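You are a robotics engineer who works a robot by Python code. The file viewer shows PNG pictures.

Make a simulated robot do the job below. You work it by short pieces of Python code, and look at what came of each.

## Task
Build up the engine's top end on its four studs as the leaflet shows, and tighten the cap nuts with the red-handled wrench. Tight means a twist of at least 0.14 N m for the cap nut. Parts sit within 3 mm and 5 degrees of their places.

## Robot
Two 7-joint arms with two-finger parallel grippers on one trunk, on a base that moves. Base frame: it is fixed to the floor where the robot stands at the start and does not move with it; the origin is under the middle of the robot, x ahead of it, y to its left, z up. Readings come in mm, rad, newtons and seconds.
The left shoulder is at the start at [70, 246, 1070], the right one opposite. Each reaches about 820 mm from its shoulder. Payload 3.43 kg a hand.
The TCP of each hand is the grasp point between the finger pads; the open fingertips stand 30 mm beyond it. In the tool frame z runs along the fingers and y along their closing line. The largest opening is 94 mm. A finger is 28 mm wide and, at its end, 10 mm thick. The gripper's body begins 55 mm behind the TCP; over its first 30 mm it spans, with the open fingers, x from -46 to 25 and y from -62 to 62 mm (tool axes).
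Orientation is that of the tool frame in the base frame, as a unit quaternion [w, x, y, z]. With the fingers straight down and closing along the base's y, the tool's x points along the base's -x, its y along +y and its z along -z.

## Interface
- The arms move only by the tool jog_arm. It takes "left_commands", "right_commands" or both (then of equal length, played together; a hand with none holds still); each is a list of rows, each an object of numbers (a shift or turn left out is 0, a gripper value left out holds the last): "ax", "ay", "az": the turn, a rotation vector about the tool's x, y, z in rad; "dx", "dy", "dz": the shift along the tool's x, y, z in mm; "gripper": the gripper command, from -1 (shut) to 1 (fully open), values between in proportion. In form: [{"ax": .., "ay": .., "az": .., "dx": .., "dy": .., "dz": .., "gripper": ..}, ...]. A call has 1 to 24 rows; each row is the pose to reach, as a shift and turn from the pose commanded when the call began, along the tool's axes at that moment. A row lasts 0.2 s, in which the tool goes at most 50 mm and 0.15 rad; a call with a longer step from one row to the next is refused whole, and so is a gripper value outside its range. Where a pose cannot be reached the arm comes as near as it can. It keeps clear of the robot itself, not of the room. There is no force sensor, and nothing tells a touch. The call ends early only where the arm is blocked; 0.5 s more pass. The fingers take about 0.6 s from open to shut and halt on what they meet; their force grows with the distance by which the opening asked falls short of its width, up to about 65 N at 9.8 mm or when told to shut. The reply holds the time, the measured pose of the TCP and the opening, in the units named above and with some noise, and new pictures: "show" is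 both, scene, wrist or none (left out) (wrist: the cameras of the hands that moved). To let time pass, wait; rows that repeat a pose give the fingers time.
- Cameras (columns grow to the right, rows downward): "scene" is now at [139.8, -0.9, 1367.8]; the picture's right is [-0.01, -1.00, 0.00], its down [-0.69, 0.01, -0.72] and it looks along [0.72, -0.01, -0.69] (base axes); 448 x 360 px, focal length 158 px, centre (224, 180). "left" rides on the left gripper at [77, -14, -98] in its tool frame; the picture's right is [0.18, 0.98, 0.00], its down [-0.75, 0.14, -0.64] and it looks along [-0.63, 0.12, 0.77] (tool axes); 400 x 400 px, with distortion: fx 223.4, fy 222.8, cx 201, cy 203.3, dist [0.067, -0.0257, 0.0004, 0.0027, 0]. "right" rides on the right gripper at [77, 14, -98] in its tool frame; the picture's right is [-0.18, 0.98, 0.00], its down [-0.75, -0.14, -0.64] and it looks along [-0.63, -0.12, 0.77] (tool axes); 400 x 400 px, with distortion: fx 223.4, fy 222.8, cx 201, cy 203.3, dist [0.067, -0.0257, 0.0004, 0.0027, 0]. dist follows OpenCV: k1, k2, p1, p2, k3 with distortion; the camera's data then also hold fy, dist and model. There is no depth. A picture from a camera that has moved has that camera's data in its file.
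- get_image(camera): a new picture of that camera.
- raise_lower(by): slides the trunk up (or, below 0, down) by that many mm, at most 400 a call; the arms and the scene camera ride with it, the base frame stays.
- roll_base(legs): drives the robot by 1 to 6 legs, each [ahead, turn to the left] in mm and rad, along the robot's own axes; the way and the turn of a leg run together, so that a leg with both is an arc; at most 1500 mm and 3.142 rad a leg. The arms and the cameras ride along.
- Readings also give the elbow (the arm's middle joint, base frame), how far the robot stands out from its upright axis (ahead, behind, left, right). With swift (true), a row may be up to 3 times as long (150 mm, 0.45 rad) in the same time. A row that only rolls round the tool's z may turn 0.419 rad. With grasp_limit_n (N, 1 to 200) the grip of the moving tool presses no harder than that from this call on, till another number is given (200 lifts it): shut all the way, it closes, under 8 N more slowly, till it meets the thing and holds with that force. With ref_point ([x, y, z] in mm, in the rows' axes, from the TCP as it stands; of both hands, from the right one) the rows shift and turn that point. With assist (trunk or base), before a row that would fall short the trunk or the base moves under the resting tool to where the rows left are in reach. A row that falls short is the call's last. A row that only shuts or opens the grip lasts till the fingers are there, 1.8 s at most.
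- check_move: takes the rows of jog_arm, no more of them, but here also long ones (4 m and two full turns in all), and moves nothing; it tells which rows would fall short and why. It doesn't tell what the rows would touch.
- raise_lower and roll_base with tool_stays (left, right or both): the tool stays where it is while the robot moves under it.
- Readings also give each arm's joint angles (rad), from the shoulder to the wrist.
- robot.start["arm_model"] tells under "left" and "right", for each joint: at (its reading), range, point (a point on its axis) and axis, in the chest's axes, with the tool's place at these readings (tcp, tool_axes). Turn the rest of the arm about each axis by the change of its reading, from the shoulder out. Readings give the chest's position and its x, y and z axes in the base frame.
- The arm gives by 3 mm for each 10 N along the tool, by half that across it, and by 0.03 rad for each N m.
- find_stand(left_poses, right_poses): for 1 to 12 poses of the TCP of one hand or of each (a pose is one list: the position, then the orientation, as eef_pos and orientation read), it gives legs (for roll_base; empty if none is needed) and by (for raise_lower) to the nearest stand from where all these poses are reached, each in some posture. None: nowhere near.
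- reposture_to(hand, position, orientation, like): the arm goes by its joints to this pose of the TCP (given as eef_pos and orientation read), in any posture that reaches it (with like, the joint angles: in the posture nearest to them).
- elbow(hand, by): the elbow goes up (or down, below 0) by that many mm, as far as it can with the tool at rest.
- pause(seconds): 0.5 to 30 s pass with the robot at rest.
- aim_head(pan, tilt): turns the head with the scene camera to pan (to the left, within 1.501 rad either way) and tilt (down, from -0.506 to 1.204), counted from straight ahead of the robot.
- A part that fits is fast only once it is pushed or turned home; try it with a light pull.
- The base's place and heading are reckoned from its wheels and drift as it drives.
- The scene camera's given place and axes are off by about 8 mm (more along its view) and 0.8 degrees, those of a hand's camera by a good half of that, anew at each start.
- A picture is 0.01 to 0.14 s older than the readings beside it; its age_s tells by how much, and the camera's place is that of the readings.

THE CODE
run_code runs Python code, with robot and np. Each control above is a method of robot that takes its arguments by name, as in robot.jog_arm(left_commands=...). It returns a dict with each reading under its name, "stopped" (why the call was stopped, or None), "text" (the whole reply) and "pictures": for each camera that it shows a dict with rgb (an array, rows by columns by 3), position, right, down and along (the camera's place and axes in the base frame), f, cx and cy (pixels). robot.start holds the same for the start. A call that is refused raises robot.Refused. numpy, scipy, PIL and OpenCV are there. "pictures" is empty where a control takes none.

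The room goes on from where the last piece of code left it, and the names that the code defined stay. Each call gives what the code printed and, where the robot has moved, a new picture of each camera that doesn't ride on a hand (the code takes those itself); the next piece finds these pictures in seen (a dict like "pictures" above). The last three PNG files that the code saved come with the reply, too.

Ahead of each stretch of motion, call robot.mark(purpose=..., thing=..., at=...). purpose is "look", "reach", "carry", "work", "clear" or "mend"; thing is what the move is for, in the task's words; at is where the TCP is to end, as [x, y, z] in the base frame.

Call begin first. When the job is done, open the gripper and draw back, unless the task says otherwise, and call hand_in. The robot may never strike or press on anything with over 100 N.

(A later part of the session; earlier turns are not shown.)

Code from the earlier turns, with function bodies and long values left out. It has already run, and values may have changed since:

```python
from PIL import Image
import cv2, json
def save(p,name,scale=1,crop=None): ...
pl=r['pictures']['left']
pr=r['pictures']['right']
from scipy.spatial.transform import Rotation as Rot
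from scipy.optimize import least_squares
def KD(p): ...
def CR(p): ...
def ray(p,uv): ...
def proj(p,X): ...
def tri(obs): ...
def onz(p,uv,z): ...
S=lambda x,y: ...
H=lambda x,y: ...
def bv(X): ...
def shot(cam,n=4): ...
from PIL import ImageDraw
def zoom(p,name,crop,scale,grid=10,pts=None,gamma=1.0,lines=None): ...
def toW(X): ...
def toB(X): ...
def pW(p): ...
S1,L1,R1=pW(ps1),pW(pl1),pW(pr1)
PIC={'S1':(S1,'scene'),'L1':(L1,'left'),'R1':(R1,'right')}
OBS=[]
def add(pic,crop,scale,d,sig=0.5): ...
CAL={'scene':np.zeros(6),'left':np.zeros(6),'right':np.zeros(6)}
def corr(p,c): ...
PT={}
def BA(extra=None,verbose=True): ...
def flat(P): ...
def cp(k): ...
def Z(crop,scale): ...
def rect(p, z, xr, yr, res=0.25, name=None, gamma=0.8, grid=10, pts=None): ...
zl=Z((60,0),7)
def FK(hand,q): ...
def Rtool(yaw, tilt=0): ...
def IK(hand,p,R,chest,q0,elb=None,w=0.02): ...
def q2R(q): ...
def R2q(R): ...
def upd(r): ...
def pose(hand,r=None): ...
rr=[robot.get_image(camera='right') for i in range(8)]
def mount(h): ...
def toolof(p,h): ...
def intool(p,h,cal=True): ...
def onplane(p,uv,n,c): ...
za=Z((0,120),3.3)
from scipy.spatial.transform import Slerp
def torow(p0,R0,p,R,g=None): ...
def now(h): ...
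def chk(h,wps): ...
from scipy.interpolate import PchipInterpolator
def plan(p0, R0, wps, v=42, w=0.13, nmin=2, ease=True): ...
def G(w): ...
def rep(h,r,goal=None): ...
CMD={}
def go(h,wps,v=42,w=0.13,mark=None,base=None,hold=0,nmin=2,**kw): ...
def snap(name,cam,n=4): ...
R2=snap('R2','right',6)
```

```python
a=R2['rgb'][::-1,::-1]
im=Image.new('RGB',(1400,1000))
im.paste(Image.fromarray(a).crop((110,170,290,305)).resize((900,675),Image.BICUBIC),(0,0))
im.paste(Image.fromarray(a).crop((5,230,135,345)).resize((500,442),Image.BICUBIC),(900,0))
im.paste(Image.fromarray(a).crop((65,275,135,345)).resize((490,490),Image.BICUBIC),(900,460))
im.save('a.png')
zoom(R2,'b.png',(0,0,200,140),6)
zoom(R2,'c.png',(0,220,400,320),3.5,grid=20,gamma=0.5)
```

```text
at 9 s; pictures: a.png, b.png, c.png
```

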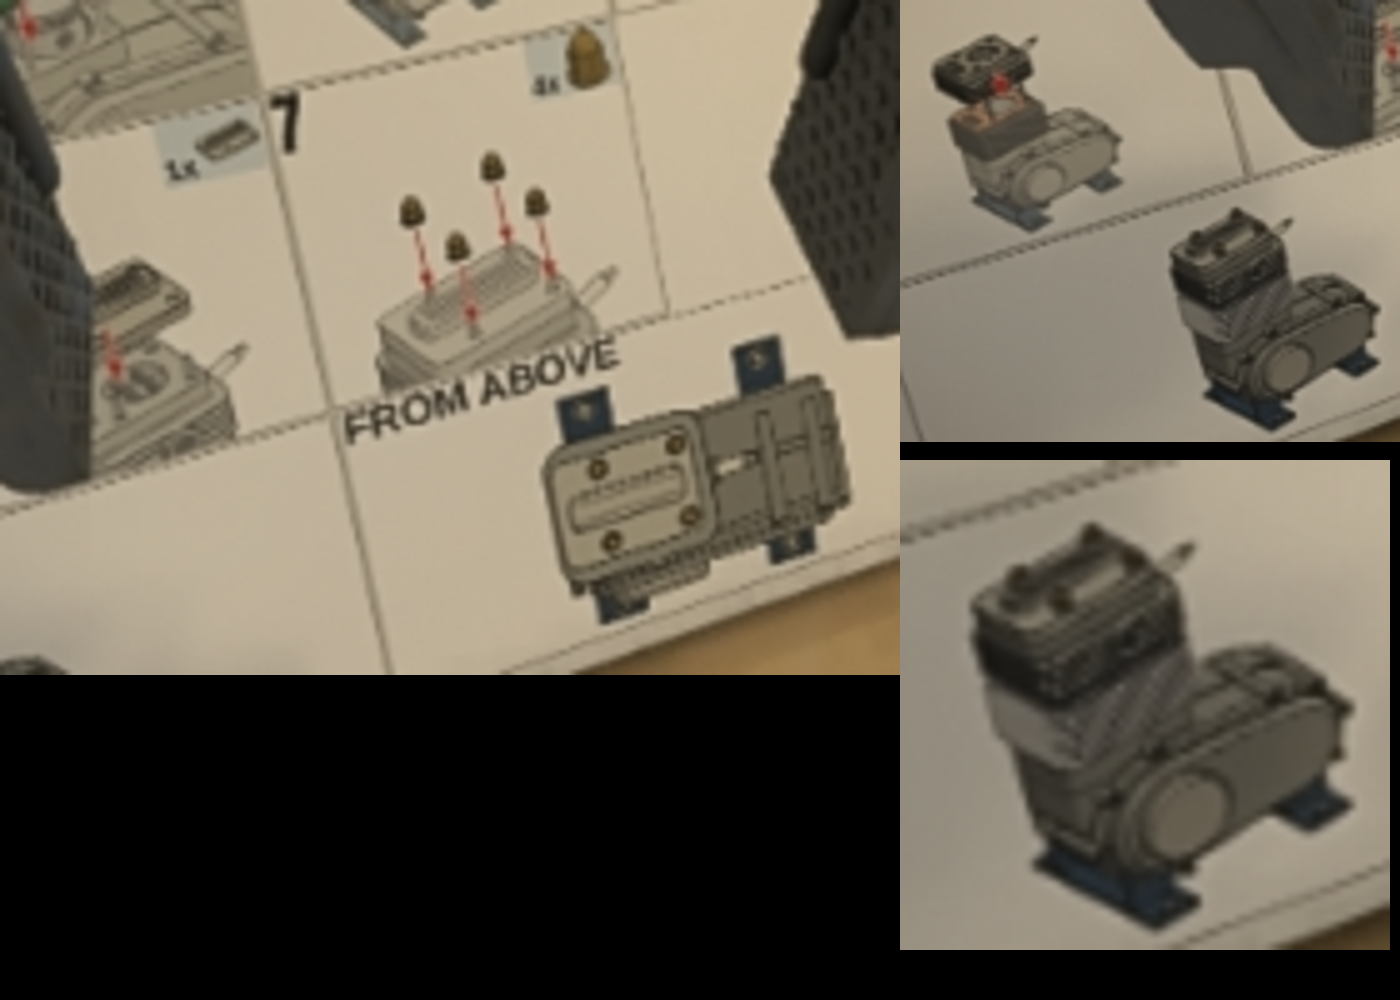

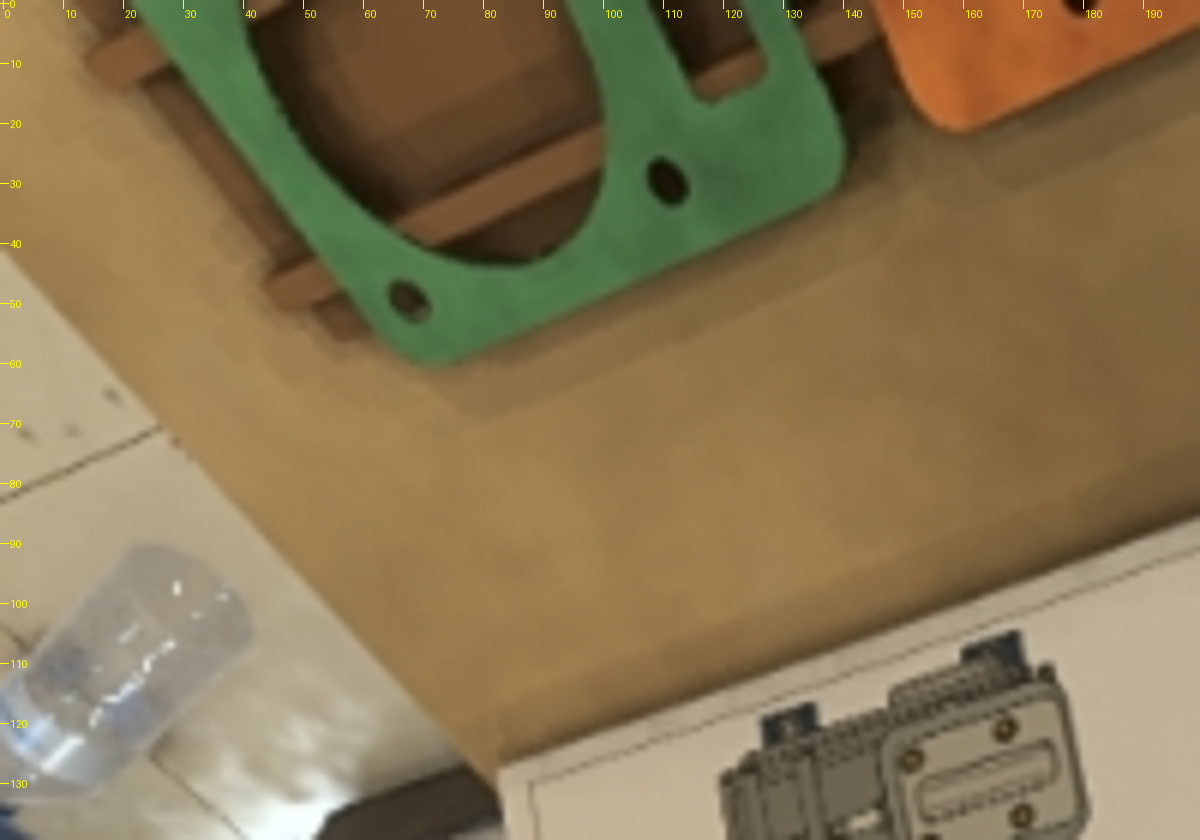

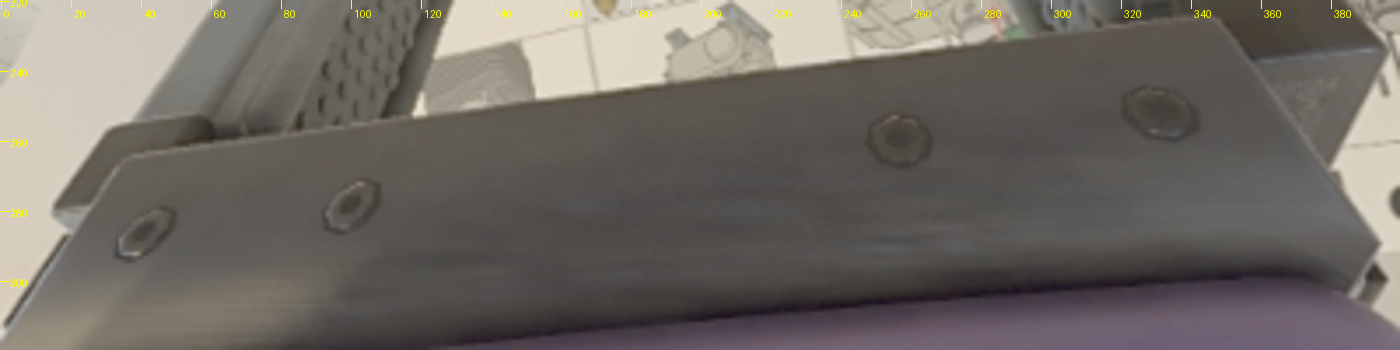

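```python
add('R2',(0,0),6,{'g1':(668,182),'g2':(409,302)},0.3)
add('R2',(0,0),6,{'leafBR':(498,770)},0.6); add('R1',(0,0),2,{'leafBR':(80,240)},1.0); add('S1',(245,162),9,{'leafBR':(995,733)},0.7)
OBS[:]=[o for o in OBS if not(o[0]=='S1' and o[1]=='tFR')]
zc=Z((0,220),3.5)
TOOLOBS={'right':[('s',-1,1,zc(145,233)),('s',-1,0,zc(351,207)),('s',1,0,zc(899,140)),('s',1,1,zc(1161,112)),
                  ('f',-1,1,za(398,142)),('f',-1,-1,za(448,243)),('f',1,1,za(897,45))],
         'left':[('s',-1,1,za(205,476)),('s',-1,0,za(434,495)),('s',1,0,H(559,569)),('s',1,1,H(672,582)),
                  ('f',1,1,za(895,157)),('f',1,-1,za(848,258)),('f',-1,1,za(402,75))]}
TP=np.array([26.,22.,42.,-62.,13.,29.5]); PAT=np.array([58.,52.])
RECTS=[['o1','o2','o3','o4'],['g1','g2','g3','g4'],['h_d','h_a','h_b','h_c'],['tFR','tFL','tBL']]
FLATS=[['o1','o2','o3','o4','g1','g2','g3','g4'],['h_a','h_b','h_c','h_d'],['footR','footL'],['tFL','tFR','tBL'],['benchBL','blkFRb','standBL']]
def BA(verbose=True):
    global TP,PAT
    from collections import Counter
    cnt=Counter(o[1] for o in OBS); names=[k for k in cnt if cnt[k]>1]
    X0=[PT[k] if k in PT else tri([(cp(o[0]),o[2]) for o in OBS if o[1]==k])[0] for k in names]
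    idx={k:i for i,k in enumerate(names)}; cams=['scene','left','right']; pics=[k for k in PIC if any(o[0]==k for o in OBS)]
    byp={k:[o for o in OBS if o[0]==k and o[1] in idx] for k in pics}; n0=26
    def unpack(x): return {c:x[6*i:6*i+6] for i,c in enumerate(cams)}, x[18:24],x[24:26], x[n0:n0+6*len(pics)].reshape(-1,6), x[n0+6*len(pics):].reshape(-1,3)
    def f(x,show=False):
        C,tp,pat,E,X=unpack(x); res=[]
        for c in cams:
            s=1 if c=='scene' else .55
            res+=list(C[c][:3]/(np.array([5,5,10])*s))+list(C[c][3:]/(0.009*s))
        res+=[(tp[0]-26)/1.5,(tp[4]-13)/1.,(tp[5]-29.5)/0.7]
        for h in('left','right'):
            q=corr(intool(R1,h,False),C[h])
            XX=[(tp[0],o[1]*tp[1+o[2]],tp[3]) if o[0]=='s' else (o[2]*tp[4],o[1]*47.1,tp[5]) for o in TOOLOBS[h]]
            e=proj(q,XX)-np.array([o[3] for o in TOOLOBS[h]])
            if show: print(h,'tool',e.round(1).tolist())
            res+=list((e/np.array([0.4 if o[0]=='s' else 1.2 for o in TOOLOBS[h]])[:,None]).ravel())
        for i,k in enumerate(pics):
            res+=list(E[i][:3]/0.4)+list(E[i][3:]/0.0015)
            q=corr(PIC[k][0],C[PIC[k][1]]+E[i])
            e=proj(q,X[[idx[o[1]] for o in byp[k]]])-np.array([o[2] for o in byp[k]])
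            if show: print(k,'rms',np.sqrt((e**2).mean()).round(2),'E',E[i][:3],np.degrees(E[i][3:]),[(o[1],ee.round(1)) for o,ee in zip(byp[k],e) if np.abs(ee).max()>2*o[3]])
            res+=list((e/np.array([o[3] for o in byp[k]])[:,None]).ravel())
        for grp in FLATS:
            z=np.array([X[idx[k]][2] for k in grp if k in idx]); res+=list((z-z.mean())/0.3) if len(z) else []
        for g in RECTS:
            for i in range(len(g) if len(g)==4 else len(g)-1):
                if g[i] in idx and g[(i+1)%4] in idx: res.append((np.linalg.norm(X[idx[g[i]]]-X[idx[g[(i+1)%4]]])-pat[i%2])/0.2)
        return np.array(res)
    x0=np.concatenate([CAL[c] for c in cams]+[TP,PAT,np.zeros(6*len(pics))]+X0)
    s=least_squares(f,x0,loss='soft_l1',f_scale=2,x_scale='jac')
    C,tp,pat,E,X=unpack(s.x); f(s.x,verbose); TP=tp.copy(); PAT=pat.copy()
    for c in cams: CAL[c]=C[c].copy()
    for k,i in idx.items(): PT[k]=X[i].copy()
    if verbose:
        for c in cams: print(c,C[c][:3],np.degrees(C[c][3:]))
        print('TP',TP,'PAT',PAT)
    return s
import time;t0=time.time();BA();print(time.time()-t0)
for k,v in PT.items(): print(k,v)
```

```text
left tool [[-0.2, -0.1], [0.2, -0.0], [0.2, 0.2], [-0.2, 0.0], [-0.3, -0.4], [0.1, -0.4], [0.7, 0.0]]
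right tool [[-0.1, 0.1], [0.1, -0.2], [0.1, -0.0], [-0.2, 0.1], [0.4, -0.6], [0.8, 0.6], [1.0, 0.9]]
S1 rms 0.21 E [0.03 0.   0.02] [ 0.01  0.   -0.02] []
L1 rms 0.24 E [-0.    0.02  0.09] [-0.02  0.03 -0.  ] []
R1 rms 0.15 E [-0.08  0.11 -0.11] [-0.02 -0.04 -0.03] []
R2 rms 0.12 E [ 0.06 -0.14 -0.04] [0.03 0.01 0.02] []
scene [ 5.19  0.04 20.37] [ 0.3   0.15 -1.14]
left [ 2.24 -1.85 -1.54] [-0.21  0.39  0.31]
right [2.48 1.89 2.56] [ 0.06 -0.07  0.48]
TP [ 24.91  20.92  38.13 -63.28  12.99  29.36] PAT [58.51 52.51]
7.428228855133057
h_a [593.44 145.   793.86]
h_b [617.23 191.8  793.83]
h_c [669.64 165.81 793.81]
h_d [645.84 119.01 793.83]
footR [344.97  14.91 742.19]
footL [344.43 146.11 742.21]
tFL [ 387.35  145.14 1028.39]
tBL [ 439.9   145.12 1028.47]
tFR [ 387.52   83.67 1021.06]
pist [410.53 115.33 918.87]
leafBL [ 439.29 -113.89  742.22]
standBL [ 631.95 -114.67  740.33]
benchBL [784.32 272.81 740.32]
blkFRb [573.07 -34.16 740.34]
blkFRt [577.26 -34.08 780.02]
cov_a [697.72 -52.45 744.08]
plug [554.39 192.67 777.44]
o1 [ 344.5  -270.63  749.01]
o2 [ 344.46 -329.14  749.01]
o3 [ 291.96 -329.01  749.01]
o4 [ 291.99 -270.51  749.02]
g1 [ 344.23 -411.86  748.97]
g2 [ 344.41 -470.43  749.08]
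g3 [ 291.92 -469.65  749.  ]
g4 [ 291.71 -411.15  749.04]
n1 [ 325.21 -104.64  752.24]
n2 [ 323.36 -136.72  750.67]
n3 [ 313.89 -159.38  756.95]
n4 [ 322.1  -196.83  754.8 ]
leafBR [ 435.62 -531.18  747.67]
at 9 s; pictures: none, as the robot has not moved
```

```python
go('right',[((340,-450,900),Rtool(125,20)),((318,-485,812),Rtool(90,45))],mark=('reach','green gasket'))
R3=snap('R3','right',6)
zoom(R3,'r.png',(60,40,340,280),4,grid=20)
```

```text
right at [ 318.46 -484.25  813.74] width 94.1 q [2.491, 2.131, 0.737, 1.663, 1.089, 2.26, -2.559] elbow [   4. -500.  945.] chest z 1069.7 stopped None
  err [0.46 0.75 1.74] rot(deg) [-0.08  0.02  0.12]
at 13 s; pictures: scene, r.png
```

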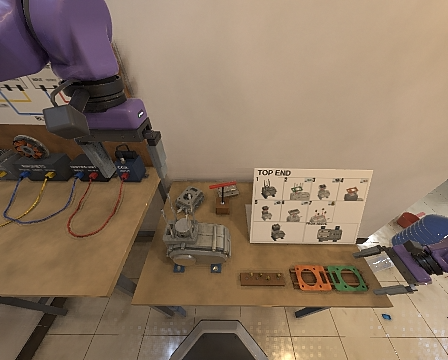

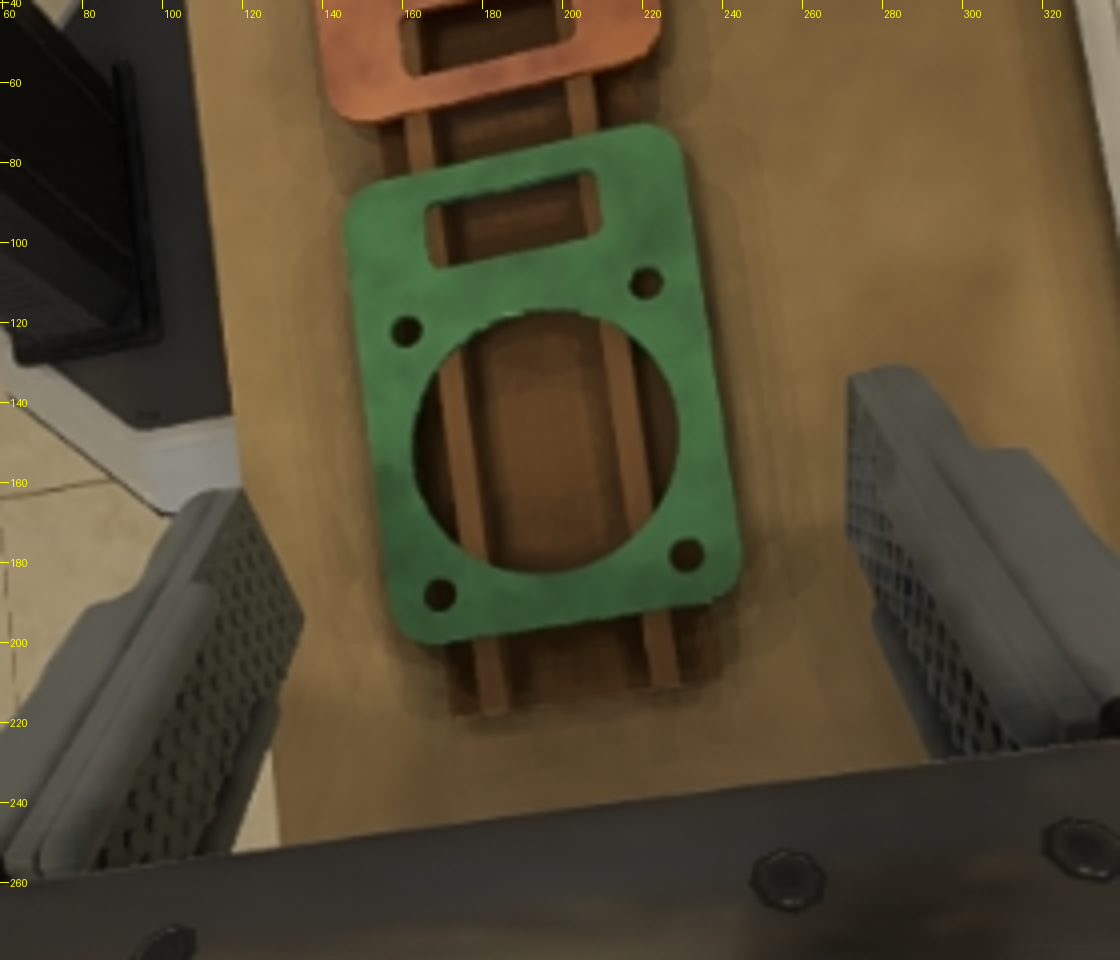

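```python
from scipy.ndimage import map_coordinates, gaussian_filter
def samp(a,uv):
    return map_coordinates(a,[uv[...,1],uv[...,0]],order=3,mode='nearest',prefilter=True)
def hole(p,uv,r,chan=None,n=32,it=3,full=False,sign=1):
    a=p['rgb'].astype(float); a=a.mean(2) if chan is None else a@np.array(chan,float)
    c=np.array(uv,float); x0=max(int(c[0]-2.5*r-6),0); y0=max(int(c[1]-2.5*r-6),0)
    a=a[y0:int(c[1]+2.5*r+7),x0:int(c[0]+2.5*r+7)]; off=np.array([x0,y0])
    for _ in range(it):
        th=np.arange(n)*2*np.pi/n; d=np.c_[np.cos(th),np.sin(th)]
        rs=np.arange(0.45*r,1.6*r,0.1)
        v=samp(a,c-off+d[:,None,:]*rs[None,:,None]); g=sign*np.gradient(v,axis=1)
        g=gaussian_filter(g,(0,3)); k=g.argmax(1); e=c+d*rs[k][:,None]
        el=cv2.fitEllipse(e.astype(np.float32)); c=np.array(el[0])
    return (c,el,e) if full else c
z3=Z((60,40),4)
for k,u in {'g1':(646,284),'g2':(687,555),'g3':(441,594),'g4':(407,331)}.items():
    c,el,e=hole(R3,z3(*u),4.2,(-0.5,1,0),full=True); print(k,c,np.array(z3(*u)),el[1]); OBS.append(('R3',k,c,0.2))
zoom(R3,'r.png',(100,0,400,120),4,grid=20)
BA()
for k in('g1','g2','g3','g4'): print(k,PT[k])
zg=PT['g1'][2]
rect(cp('R3'),zg,(230,440),(-520,-330),0.2,'a.png')
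rect(cp('R2'),zg,(320,460),(-560,-330),0.2,'b.png')
```

```text
g1 [221.13 110.39] [221.  110.5] (7.8176445960998535, 8.608506202697754)
g2 [231.22 178.35] [231.25 178.25] (8.29895305633545, 8.858841896057129)
g3 [169.52 188.32] [169.75 188.  ] (7.915190696716309, 8.358704566955566)
g4 [161.18 122.43] [161.25 122.25] (7.4144287109375, 8.138921737670898)
left tool [[-0.2, -0.1], [0.1, -0.0], [0.1, 0.2], [-0.1, 0.0], [-0.6, -0.5], [-0.2, -0.2], [1.9, 0.3]]
right tool [[-0.1, 0.2], [0.1, -0.2], [0.1, -0.1], [-0.2, 0.0], [0.8, -0.5], [1.3, 1.1], [-0.2, 1.2]]
S1 rms 0.22 E [ 0.03 -0.01  0.02] [ 0.    0.01 -0.02] []
L1 rms 0.26 E [-0.03 -0.05  0.08] [0.01 0.02 0.  ] []
R1 rms 0.15 E [-0.09  0.12 -0.17] [-0.01 -0.04 -0.01] []
R2 rms 0.14 E [ 0.09 -0.27 -0.16] [0.08 0.   0.04] []
R3 rms 0.03 E [ 0.23  0.   -0.04] [0.   0.03 0.01] []
scene [ 4.96 -0.94 19.27] [ 0.13  0.21 -1.14]
left [ 2.18 -1.24 -3.03] [-0.02  0.33  0.36]
right [2.86 2.68 1.17] [ 0.35 -0.15  0.5 ]
TP [ 24.25  21.39  38.98 -63.84  13.22  29.26] PAT [57.92 52.  ]
g1 [ 340.68 -409.16  754.52]
g2 [ 340.67 -467.09  754.6 ]
g3 [ 288.67 -466.99  754.47]
g4 [ 288.71 -409.06  754.49]
at 13 s; pictures: r.png, a.png, b.png
```

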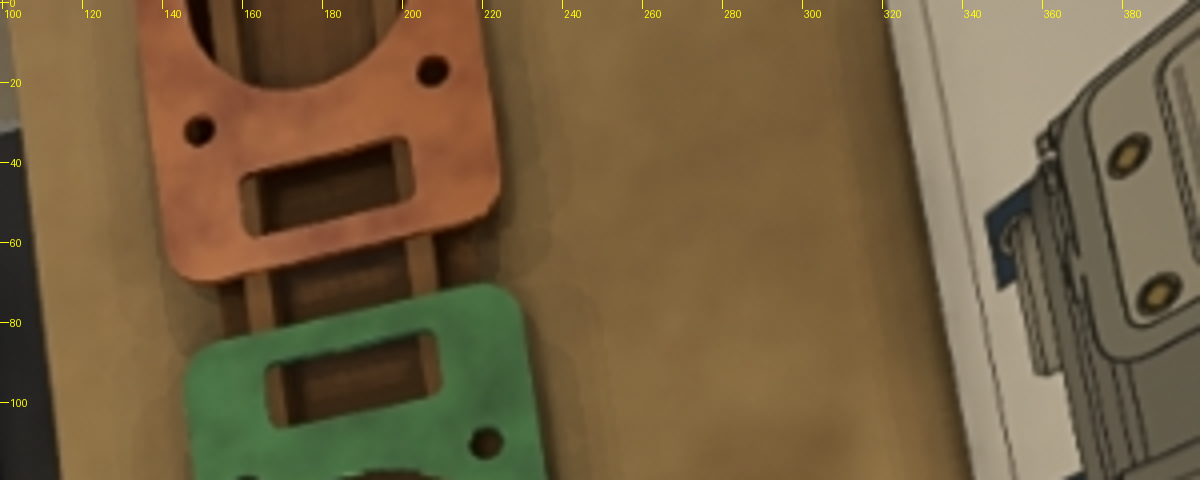

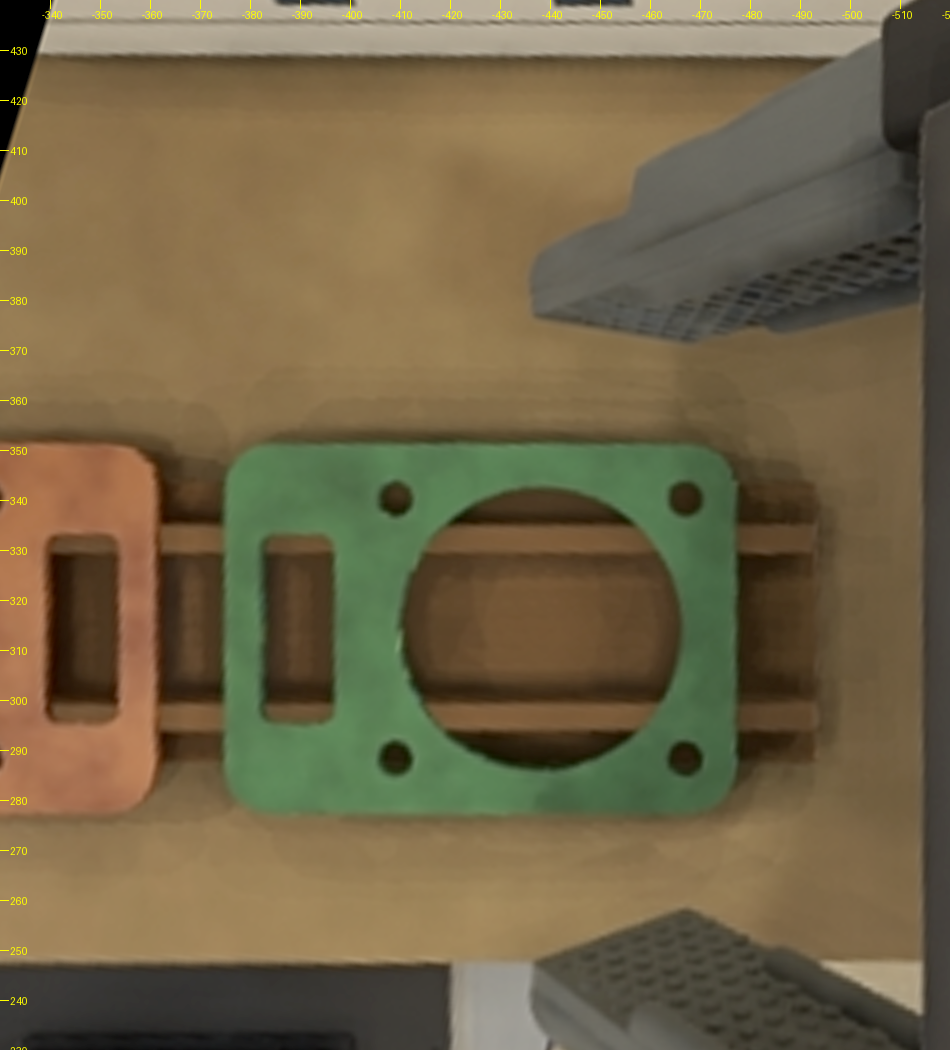

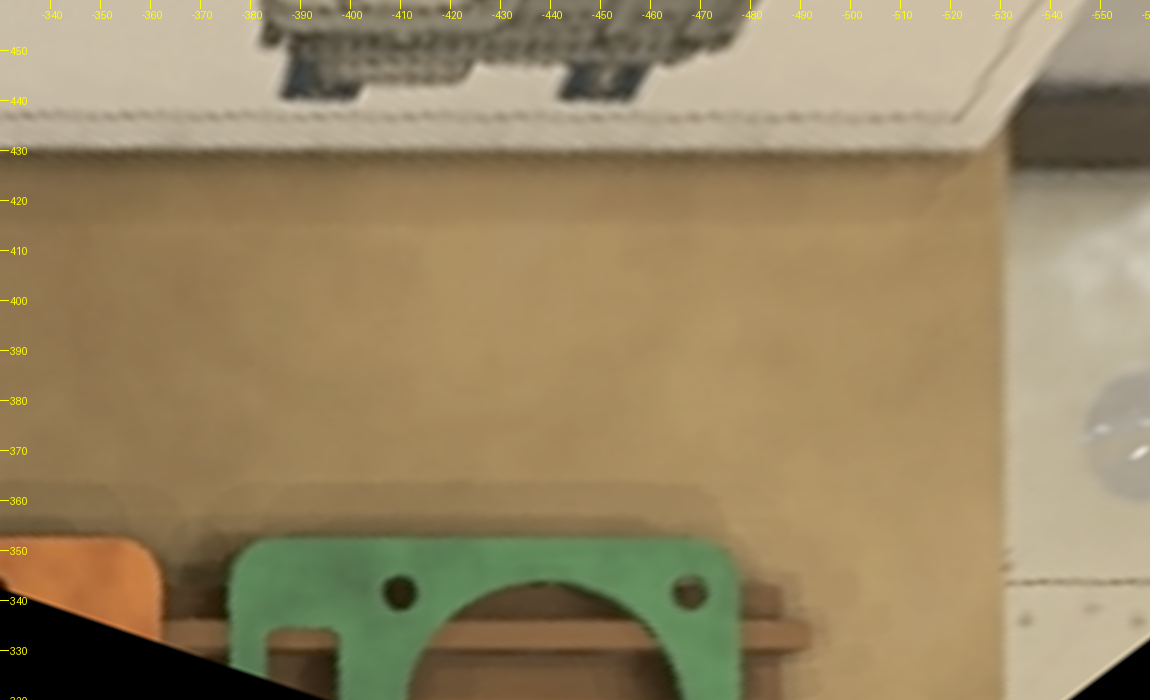

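```python
go('right',[((314.7,-473,775.5),Rtool(90,50))],v=20,mark=('reach','green gasket'))
R4=snap('R4','right',4)
q=cp('R4'); pts=proj(q,[PT[k] for k in('g1','g2','g3','g4')])
zoom(R4,'r.png',(60,0,340,260),4,grid=20,pts=pts)
```

```text
right at [ 315.81 -472.97  773.66] width 94.1 q [2.539, 2.175, 0.613, 1.597, 1.138, 2.203, -2.597] elbow [   4. -490.  931.] chest z 1069.7 stopped None
  err [ 1.11  0.03 -1.84] rot(deg) [-0.21  0.13 -0.06]
at 14 s; pictures: scene, r.png
```

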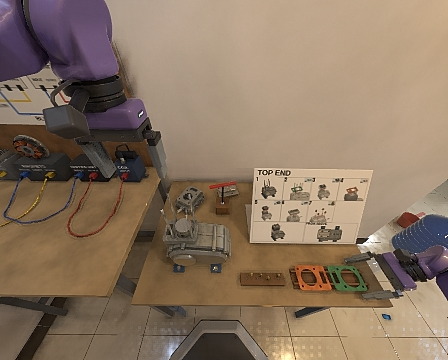

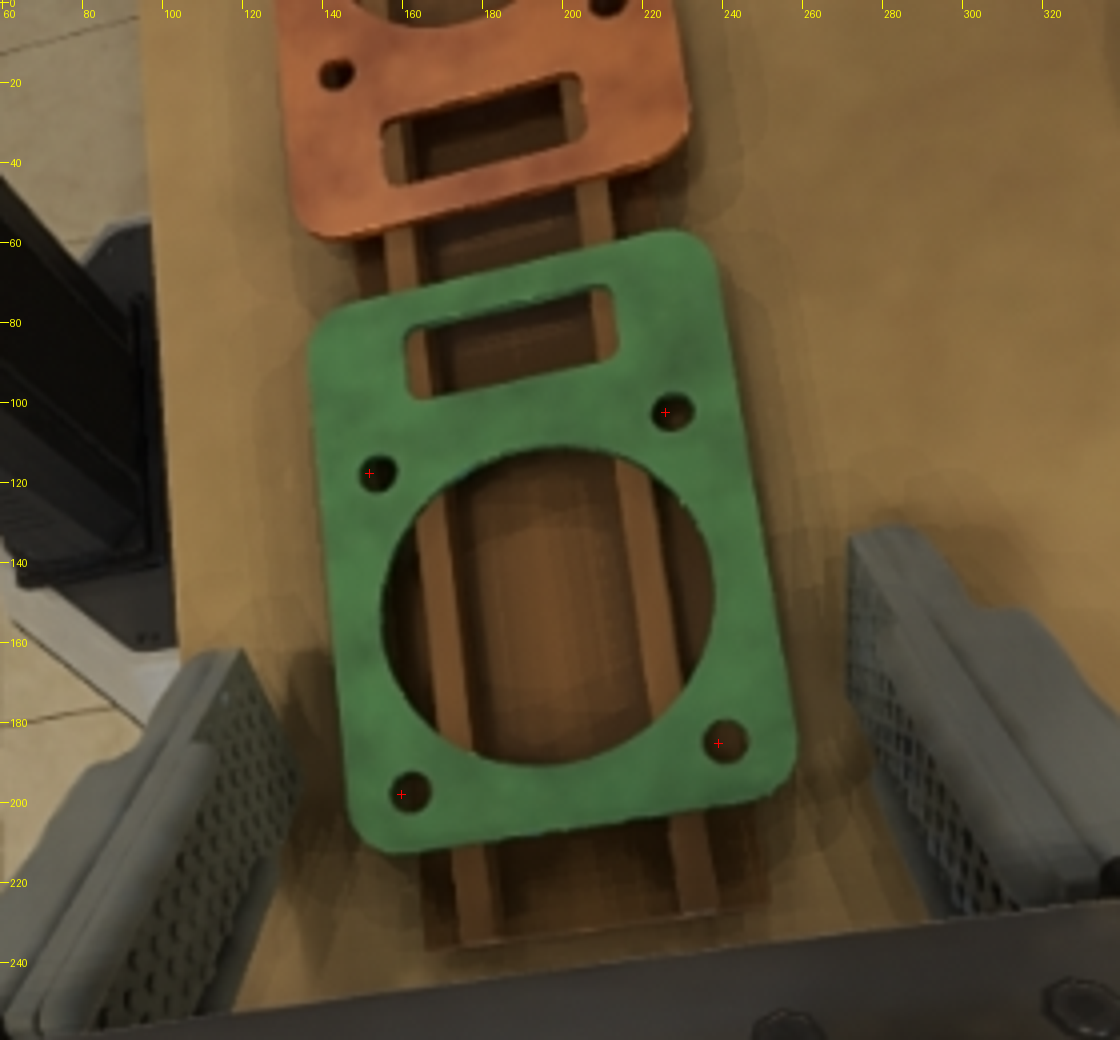

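```python
print(pose('right')[0], now('right')[0])
for i in range(3):
    time.sleep(0.3); x=robot.get_image(camera='right'); p=pW(x['pictures']['right']); print(toolof(p,'right')[0],p['age_s'])
for i in range(3):
    r=upd(robot.pause(seconds=0.5)); p0,R0=now('right'); print(r['t'],pose('right')[0],p0,np.degrees(Rot.from_matrix(R0@Rtool(90,50).T).as_rotvec()),r['right_joint angles'],r['chest position'],r['robot x, y, heading'])
```

```text
[ 312.73 -472.69  774.7 ] [ 315.81 -472.97  773.66]
[ 315.81 -472.97  773.66] 0.024
[ 315.81 -472.97  773.66] 0.024
[ 315.81 -472.97  773.66] 0.024
14.6 [ 312.9  -472.54  774.7 ] [ 315.9  -472.76  773.73] [-0.26  0.1  -0.09] [2.539, 2.175, 0.613, 1.599, 1.138, 2.201, -2.595] [394.0, 292.8, 1069.7] [392.2, 291.6, -0.26]
15.1 [ 312.8  -472.57  774.7 ] [ 315.88 -472.76  773.73] [-0.26  0.11 -0.09] [2.539, 2.175, 0.613, 1.599, 1.138, 2.201, -2.595] [394.0, 292.8, 1069.7] [392.2, 291.6, -0.26]
15.6 [ 312.8  -472.57  774.8 ] [ 315.88 -472.76  773.73] [-0.26  0.11 -0.09] [2.539, 2.175, 0.613, 1.599, 1.138, 2.201, -2.595] [394.0, 292.8, 1069.7] [392.2, 291.6, -0.26]
at 16 s; pictures: scene
```

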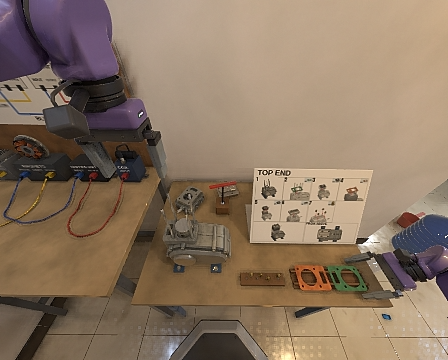

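```python
def T(p,R): M=np.eye(4); M[:3,:3]=R; M[:3,3]=p; return M
inv=np.linalg.inv
def dT(A,B): return np.r_[A[:3,3]-B[:3,3],np.degrees(Rot.from_matrix(A[:3,:3]@B[:3,:3].T).as_rotvec())]
N=[T(*toolof(x,'right')) for x in(R1,R2,R3,R4)]
Gs=[T((375,-330,985),Rtool(172,-14)),T((318,-485,812),Rtool(90,45)),T((314.7,-473,775.5),Rtool(90,50))]
C=[N[0]]
for i in range(3): C.append(C[-1]@inv(N[i])@Gs[i])
for c,n in zip(C,N): print('cmd',c[:3,3],'camreading-cmd',dT(n,c))
qs=[[2.707,0.668,1.087,1.742,1.682,2.175,-2.971],[2.724,1.639,0.806,2.384,0.869,2.149,-2.986],[2.491,2.131,0.737,1.663,1.089,2.26,-2.559],[2.539,2.175,0.613,1.599,1.138,2.201,-2.595]]
for q,cz,c in zip(qs,(1070,1067.7,1069.7,1069.7),C):
    t,R,_=FK('right',q); print('FK-cmd',dT(T(t+np.array([1,1.8,cz]),R),c))
print('eef-cmd',dT(T(*pose('right')),C[-1]))
z4=Z((60,0),4)
for k,u in {'g1':(673,411),'g2':(725,741),'g3':(411,792),'g4':(378,473)}.items():
    c,el,e=hole(R4,z4(*u),5.2,(-0.5,1,0),full=True); print(k,c,el[1]); OBS.append(('R4',k,c,0.2))
for nm in('R3','R4'):
    o={x[1]:x[2] for x in OBS if x[0]==nm}
    print(nm,[onz(cp(nm),o[k],754.5).round(2).tolist() for k in('g1','g2','g3','g4')])
```

```text
cmd [ 394.54 -152.96 1175.46] camreading-cmd [0. 0. 0. 0. 0. 0.]
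cmd [ 375. -330.  985.] camreading-cmd [-0.08 -1.02  1.25  0.07 -0.14  0.24]
cmd [ 317.01 -483.95  811.08] camreading-cmd [ 1.45 -0.3   2.66 -0.01 -0.12  0.36]
cmd [ 313.24 -472.67  772.85] camreading-cmd [ 2.57 -0.3   0.81 -0.22  0.01  0.3 ]
FK-cmd [ 0.49 -0.29  0.92 -0.12  0.06  0.12]
FK-cmd [-0.15 -1.23  0.38  0.02 -0.1   0.17]
FK-cmd [ 2.47 -1.55  3.55 -0.19 -0.21  0.32]
FK-cmd [ 1.95 -1.03  2.35 -0.28 -0.06  0.22]
eef-cmd [-0.43  0.1   1.95 -0.24 -0.12  0.2 ]
g1 [227.75 102.6 ] (9.518241882324219, 10.891654968261719)
g2 [240.97 184.96] (11.179258346557617, 11.41858959197998)
g3 [162.28 197.66] (10.037221908569336, 10.698786735534668)
g4 [154.05 117.99] (8.914799690246582, 9.87160587310791)
R3 [[340.32, -409.09, 754.5], [340.3, -467.0, 754.5], [288.32, -466.97, 754.5], [288.4, -409.0, 754.5]]
R4 [[341.88, -409.5, 754.5], [341.85, -466.95, 754.5], [290.25, -466.96, 754.5], [290.2, -409.42, 754.5]]
at 16 s; pictures: none, as the robot has not moved
```

```python
CMD['right']=(C[-1][:3,3].copy(),C[-1][:3,:3].copy())
CMD['left']=toolof(L1,'left')
def campic(p,h,pr):
    t,M=mount(h); q=dict(p); q['position']=pr[0]+pr[1]@t; q['right'],q['down'],q['along']=(pr[1]@M).T; q['read']=toolof(p,h) if 'read' not in p else p['read']; q['tool']=(pr[0].copy(),pr[1].copy()); return q
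for nm,c in zip(('R1','R2','R3','R4'),C): PIC[nm]=(campic(PIC[nm][0],'right',(c[:3,3],c[:3,:3])),'right')
def snap(name,cam,n=4):
    p=pW(shot(cam,n))
    if cam!='scene': p=campic(p,cam,CMD[cam])
    PIC[name]=(p,cam); return p
def rep(h,r,goal=None):
    Tc=T(*CMD[h])
    print(f"{h} cmd {CMD[h][0].round(2)} width {r[h+'_width']} q {r[h+'_joint angles']} elbow {toW(r[h+'_elbow']).round()} chest z {r['chest position'][2]} stopped {r['stopped']}\n   eef-cmd {dT(T(*pose(h,r)),Tc)} cam-cmd {dT(T(*now(h)),Tc)}")
def play(h,pts,**kw):
    p0,R0=CMD[h]; nch=-(-len(pts)//24); k=-(-len(pts)//nch)
    for i in range(0,len(pts),k):
        ch=pts[i:i+k]
        r=upd(robot.jog_arm(**{h+'_commands':[torow(p0,R0,*x) for x in ch]},**kw))
        p0,R0=np.array(ch[-1][0],float),ch[-1][1]; CMD[h]=(p0,R0)
        if r['stopped'] or 'short' in r['text']:
            print(r['text']); rep(h,r); raise RuntimeError('stopped')
    rep(h,r); return r
def mk(purpose,thing,p): robot.mark(purpose=purpose,thing=thing,at=[float(x) for x in toB(p).round()])
def go(h,wps,v=42,w=0.13,mark=None,hold=0,nmin=2,**kw):
    pts=plan(*CMD[h],wps,v,w,nmin); pts+=[pts[-1]]*hold
    if mark: mk(mark[0],mark[1],wps[-1][0])
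    return play(h,pts,**kw)
def grip(h,g,**kw): return play(h,[(CMD[h][0],CMD[h][1],g)],**kw)
def chk(h,wps):
    p0,R0=CMD[h]; rows=[torow(p0,R0,x[0],x[1]) for x in wps]
    r=robot.check_move(**{h+'_commands':rows}); print(r['text']); return r
Rg=Rtool(90,50)
chk('right',[((315,-470,830),Rg),((340,-380,950),Rg),((400,-120,1080),Rg),((413,-40,1085),Rg),((413,80,1060),Rg),((413,80,915),Rg)])
grip('right',-1,grasp_limit_n=14)
R5=snap('R5','right',4)
zoom(R5,'r.png',(60,0,340,260),4,grid=20)
```

```text
every row is in reach
right cmd [ 313.24 -472.67  772.85] width 73.7 q [2.541, 2.175, 0.611, 1.599, 1.14, 2.201, -2.594] elbow [   7. -491.  932.] chest z 1069.7 stopped None
   eef-cmd [ 1.01 -1.07  1.85 -0.24 -0.12  0.2 ] cam-cmd [ 3.    0.09  1.01 -0.24  0.01  0.27]
at 18 s; pictures: scene, r.png
```

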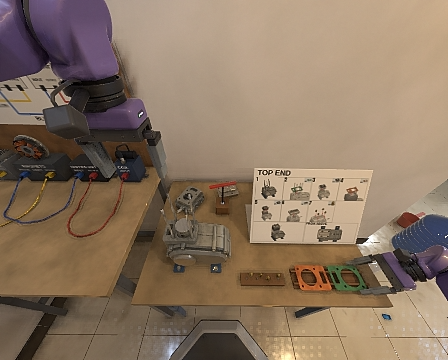

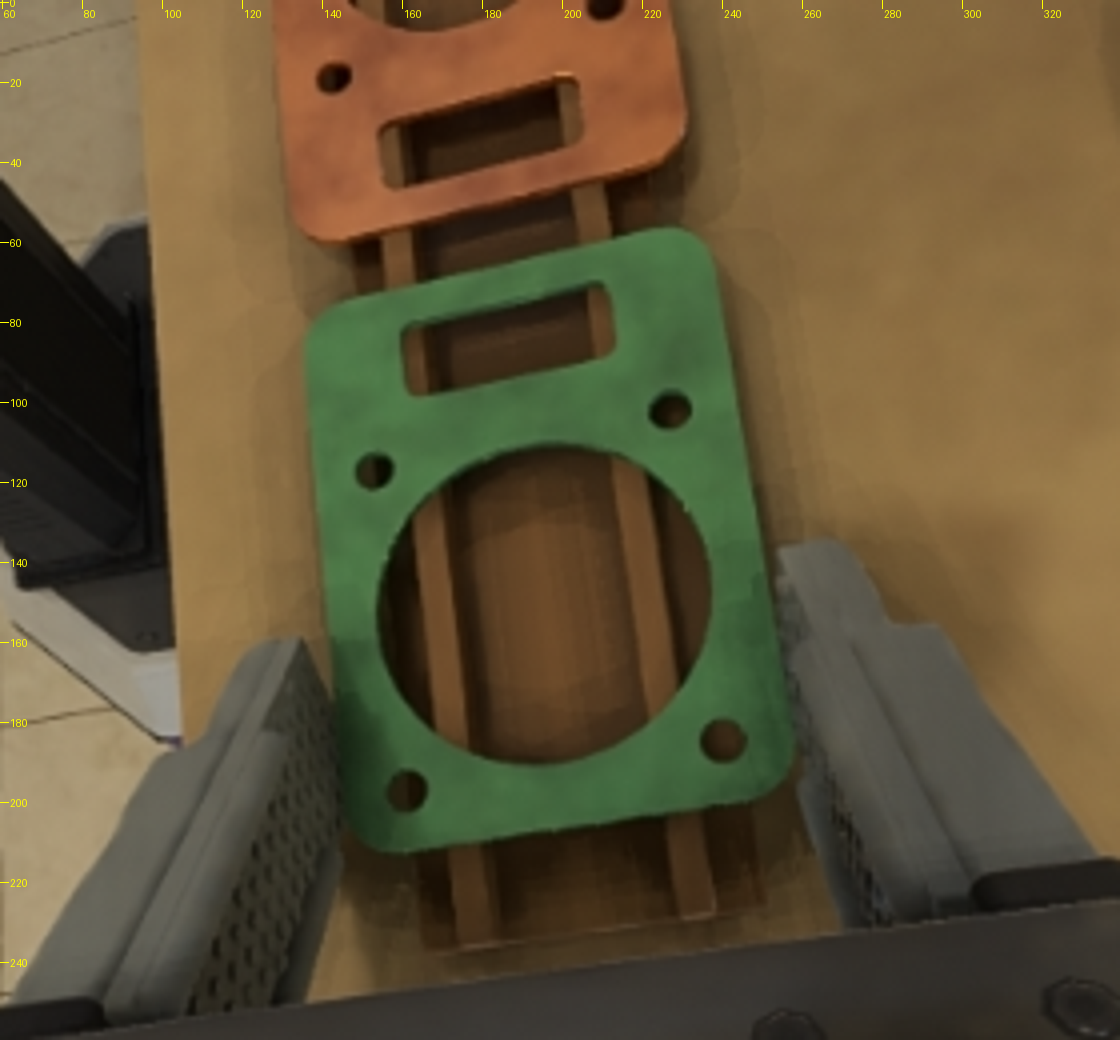

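```python
mk('carry','green gasket',(413,80,1060))
go('right',[((314,-472,815),Rg)],v=25)
R6=snap('R6','right',4)
GN=('g1','g2','g3','g4'); u0=[z4(*u) for u in[(670,410),(723,740),(407,790),(374,470)]]
for nm in('R5','R6'):
    print(nm,[hole(PIC[nm][0],u,5.2,(-0.5,1,0)).round(2).tolist() for u in u0])
zoom(R6,'r.png',(60,0,340,260),4,grid=20)
```

```text
right cmd [ 314. -472.  815.] width 73.7 q [2.487, 2.149, 0.728, 1.667, 1.155, 2.271, -2.555] elbow [   1. -497.  945.] chest z 1069.7 stopped None
   eef-cmd [ 2.21 -1.32  2.2  -0.23 -0.01 -0.15] cam-cmd [ 0.97  0.59  1.3  -0.11  0.1  -0.21]
R5 [[227.12, 102.35], [240.3, 184.81], [161.31, 197.34], [153.06, 117.35]]
R6 [[227.06, 101.93], [240.36, 184.77], [161.09, 197.31], [153.01, 117.15]]
at 19 s; pictures: scene, r.png
```

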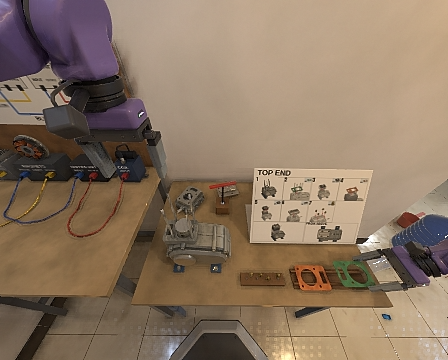

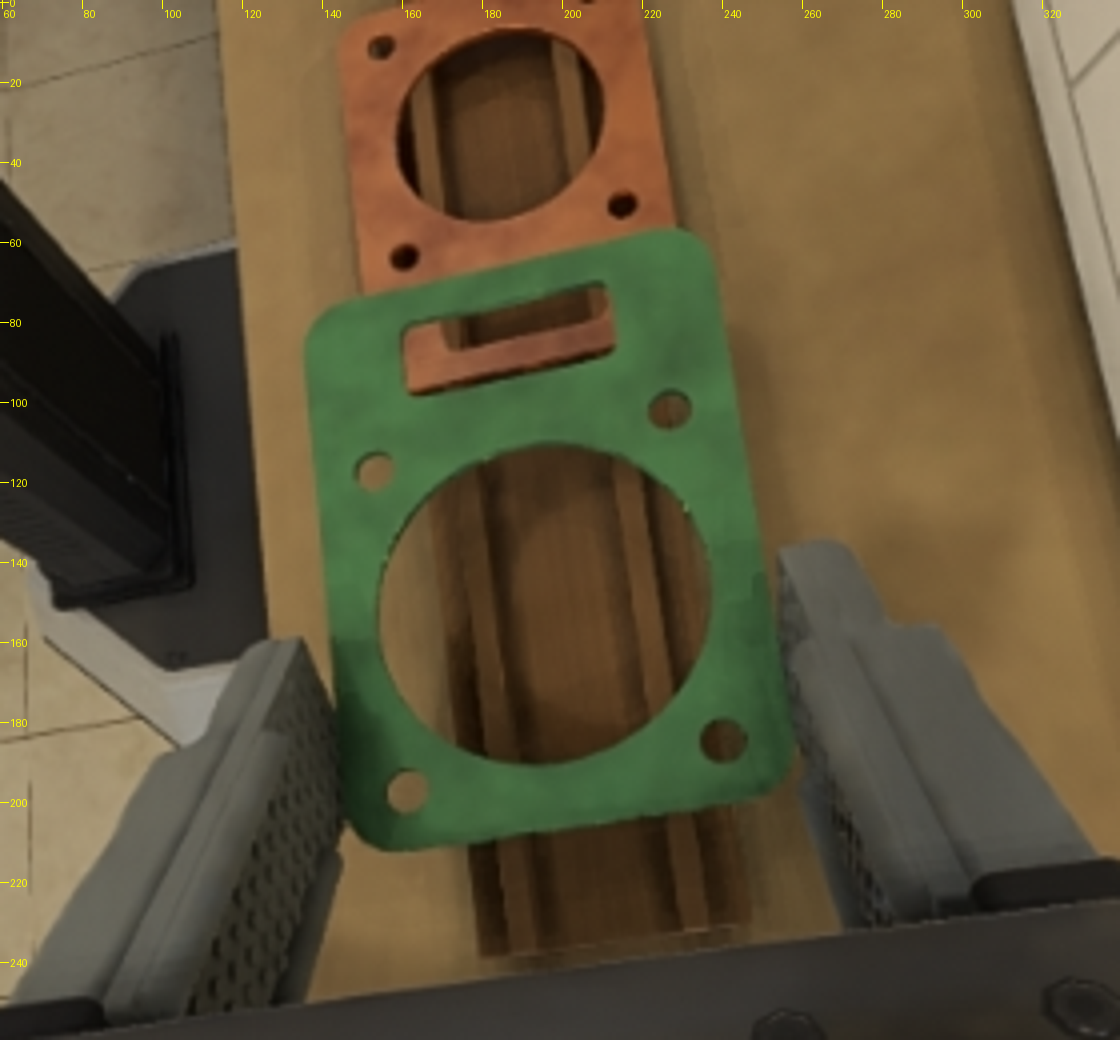

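```python
go('right',[((335,-400,920),Rg),((375,-150,1055),Rg),((386.5,19,1069),Rg)],mark=('carry','green gasket'))
R7=snap('R7','right',6); L2=snap('L2','left',6)
zoom(R7,'r.png',(120,0,340,220),5,grid=10)
zoom(L2,'l.png',(20,20,220,180),6,grid=10)
```

```text
right cmd [ 386.5   19.  1069. ] width 73.7 q [2.419, 0.744, 1.079, 2.119, 2.487, 0.742, -0.894] elbow [ 234. -417. 1238.] chest z 1069.3 stopped None
   eef-cmd [-0.21  1.6   0.2  -0.14  0.12 -0.2 ] cam-cmd [ 0.59  1.2   0.   -0.14  0.17 -0.08]
at 23 s; pictures: scene, r.png, l.png
```

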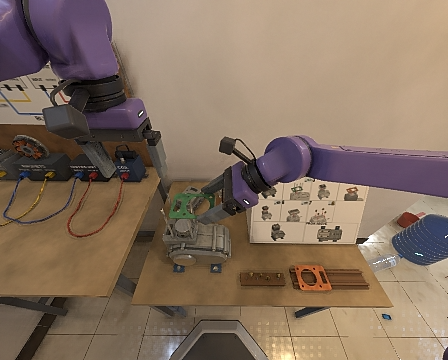

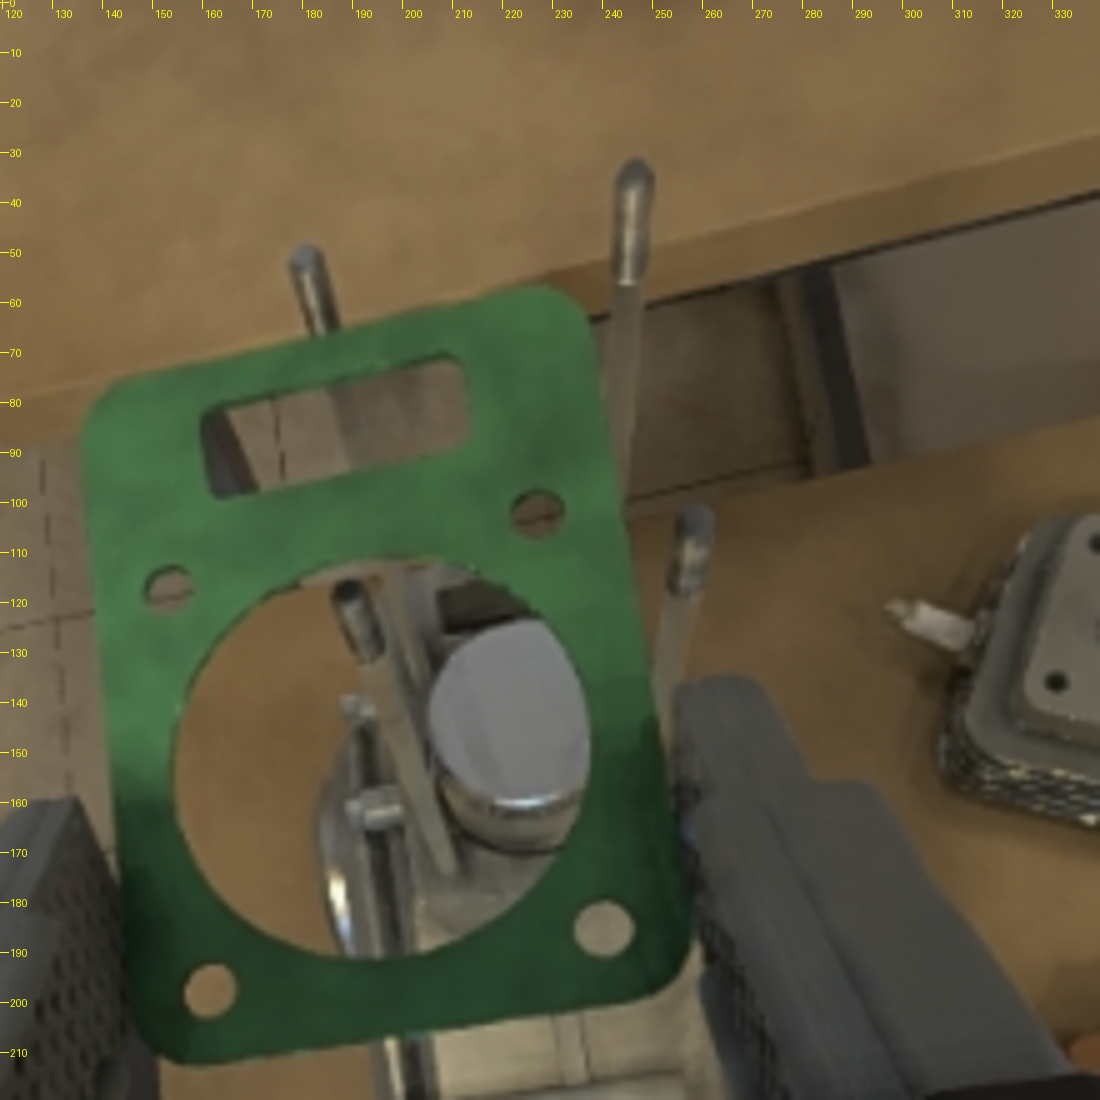

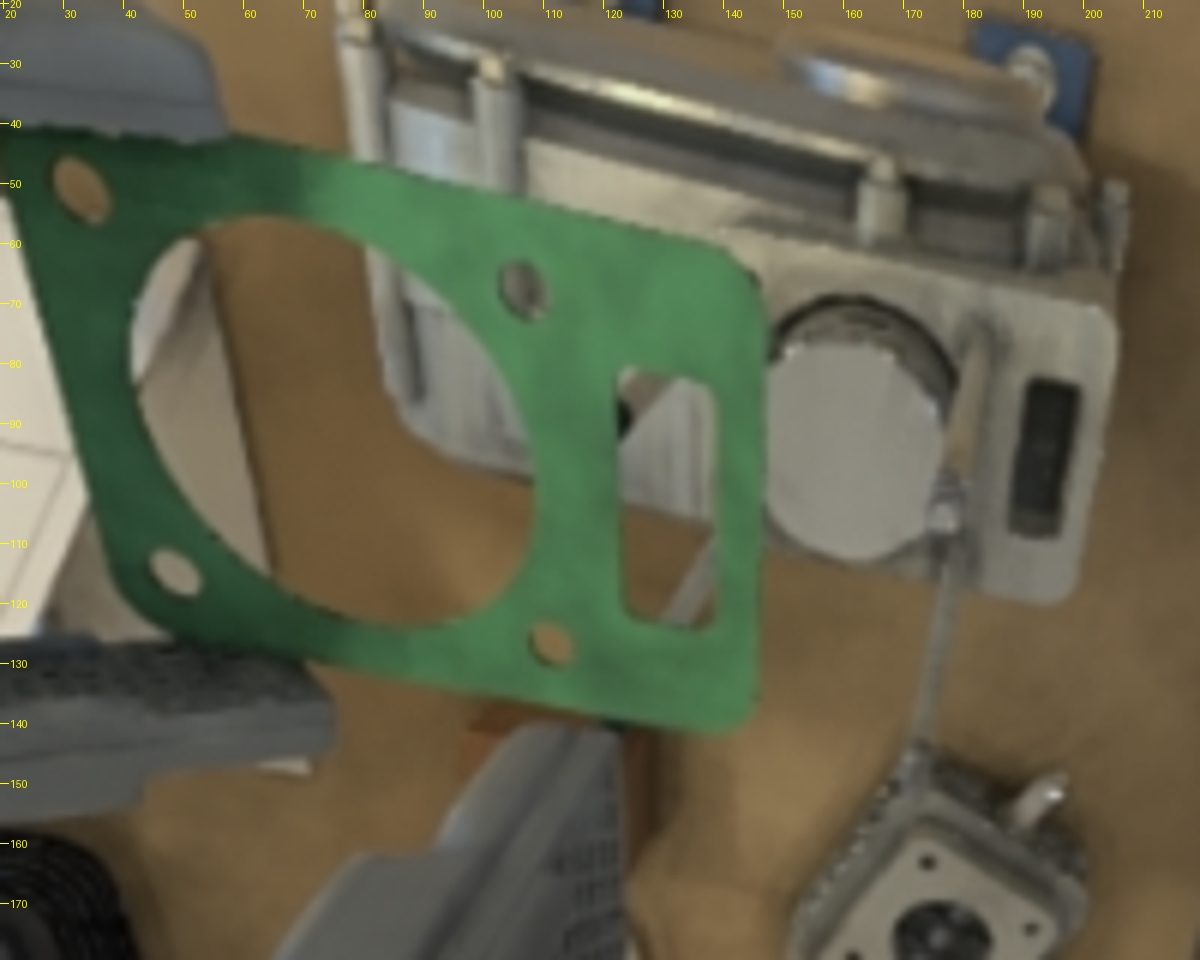

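```python
def tiles(items,name,half=12,sc=12,gamma=0.8,cols=4,marks=None):
    n=len(items); rows=-(-n//cols); W=2*half*sc
    im=Image.new('RGB',(W*min(cols,n),W*rows))
    for i,(p,uv) in enumerate(items):
        g=(np.arange(W)+.5)/sc-half; U,V=np.meshgrid(uv[0]+g,uv[1]+g)
        a=cv2.remap(p['rgb'],U.astype(np.float32),V.astype(np.float32),cv2.INTER_CUBIC)
        t=Image.fromarray(((a/255.)**gamma*255).astype(np.uint8)); d=ImageDraw.Draw(t); c=W/2
        d.line([(c-5,c),(c+5,c)],fill=(255,0,0)); d.line([(c,c-5),(c,c+5)],fill=(255,0,0)); d.text((3,3),f'{uv[0]:.1f},{uv[1]:.1f}',fill=(255,255,0))
        if marks and marks[i] is not None:
            for L in marks[i]:
                L=(np.array(L)-np.array(uv)+half)*sc
                for x,y in L: d.point((x,y),fill=(0,255,255))
        d.rectangle([0,0,W-1,W-1],outline=(0,0,0))
        im.paste(t,(W*(i%cols),W*(i//cols)))
    im.save(name)
z7=Z((120,0),5)
tipR={'tFL':z7(307,262),'tBL':z7(635,178),'tBR':z7(694,524),'tFR':z7(351,599)}
tipL={'tFL':zl(820,738),'tBL':zl(783,1065),'tBR':zl(425,990),'tFR':zl(405,652)}
tiles([(R7,u) for u in tipR.values()]+[(L1,u) for u in tipL.values()],'a.png',half=12,sc=14)
```

```text
at 23 s; pictures: a.png
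```

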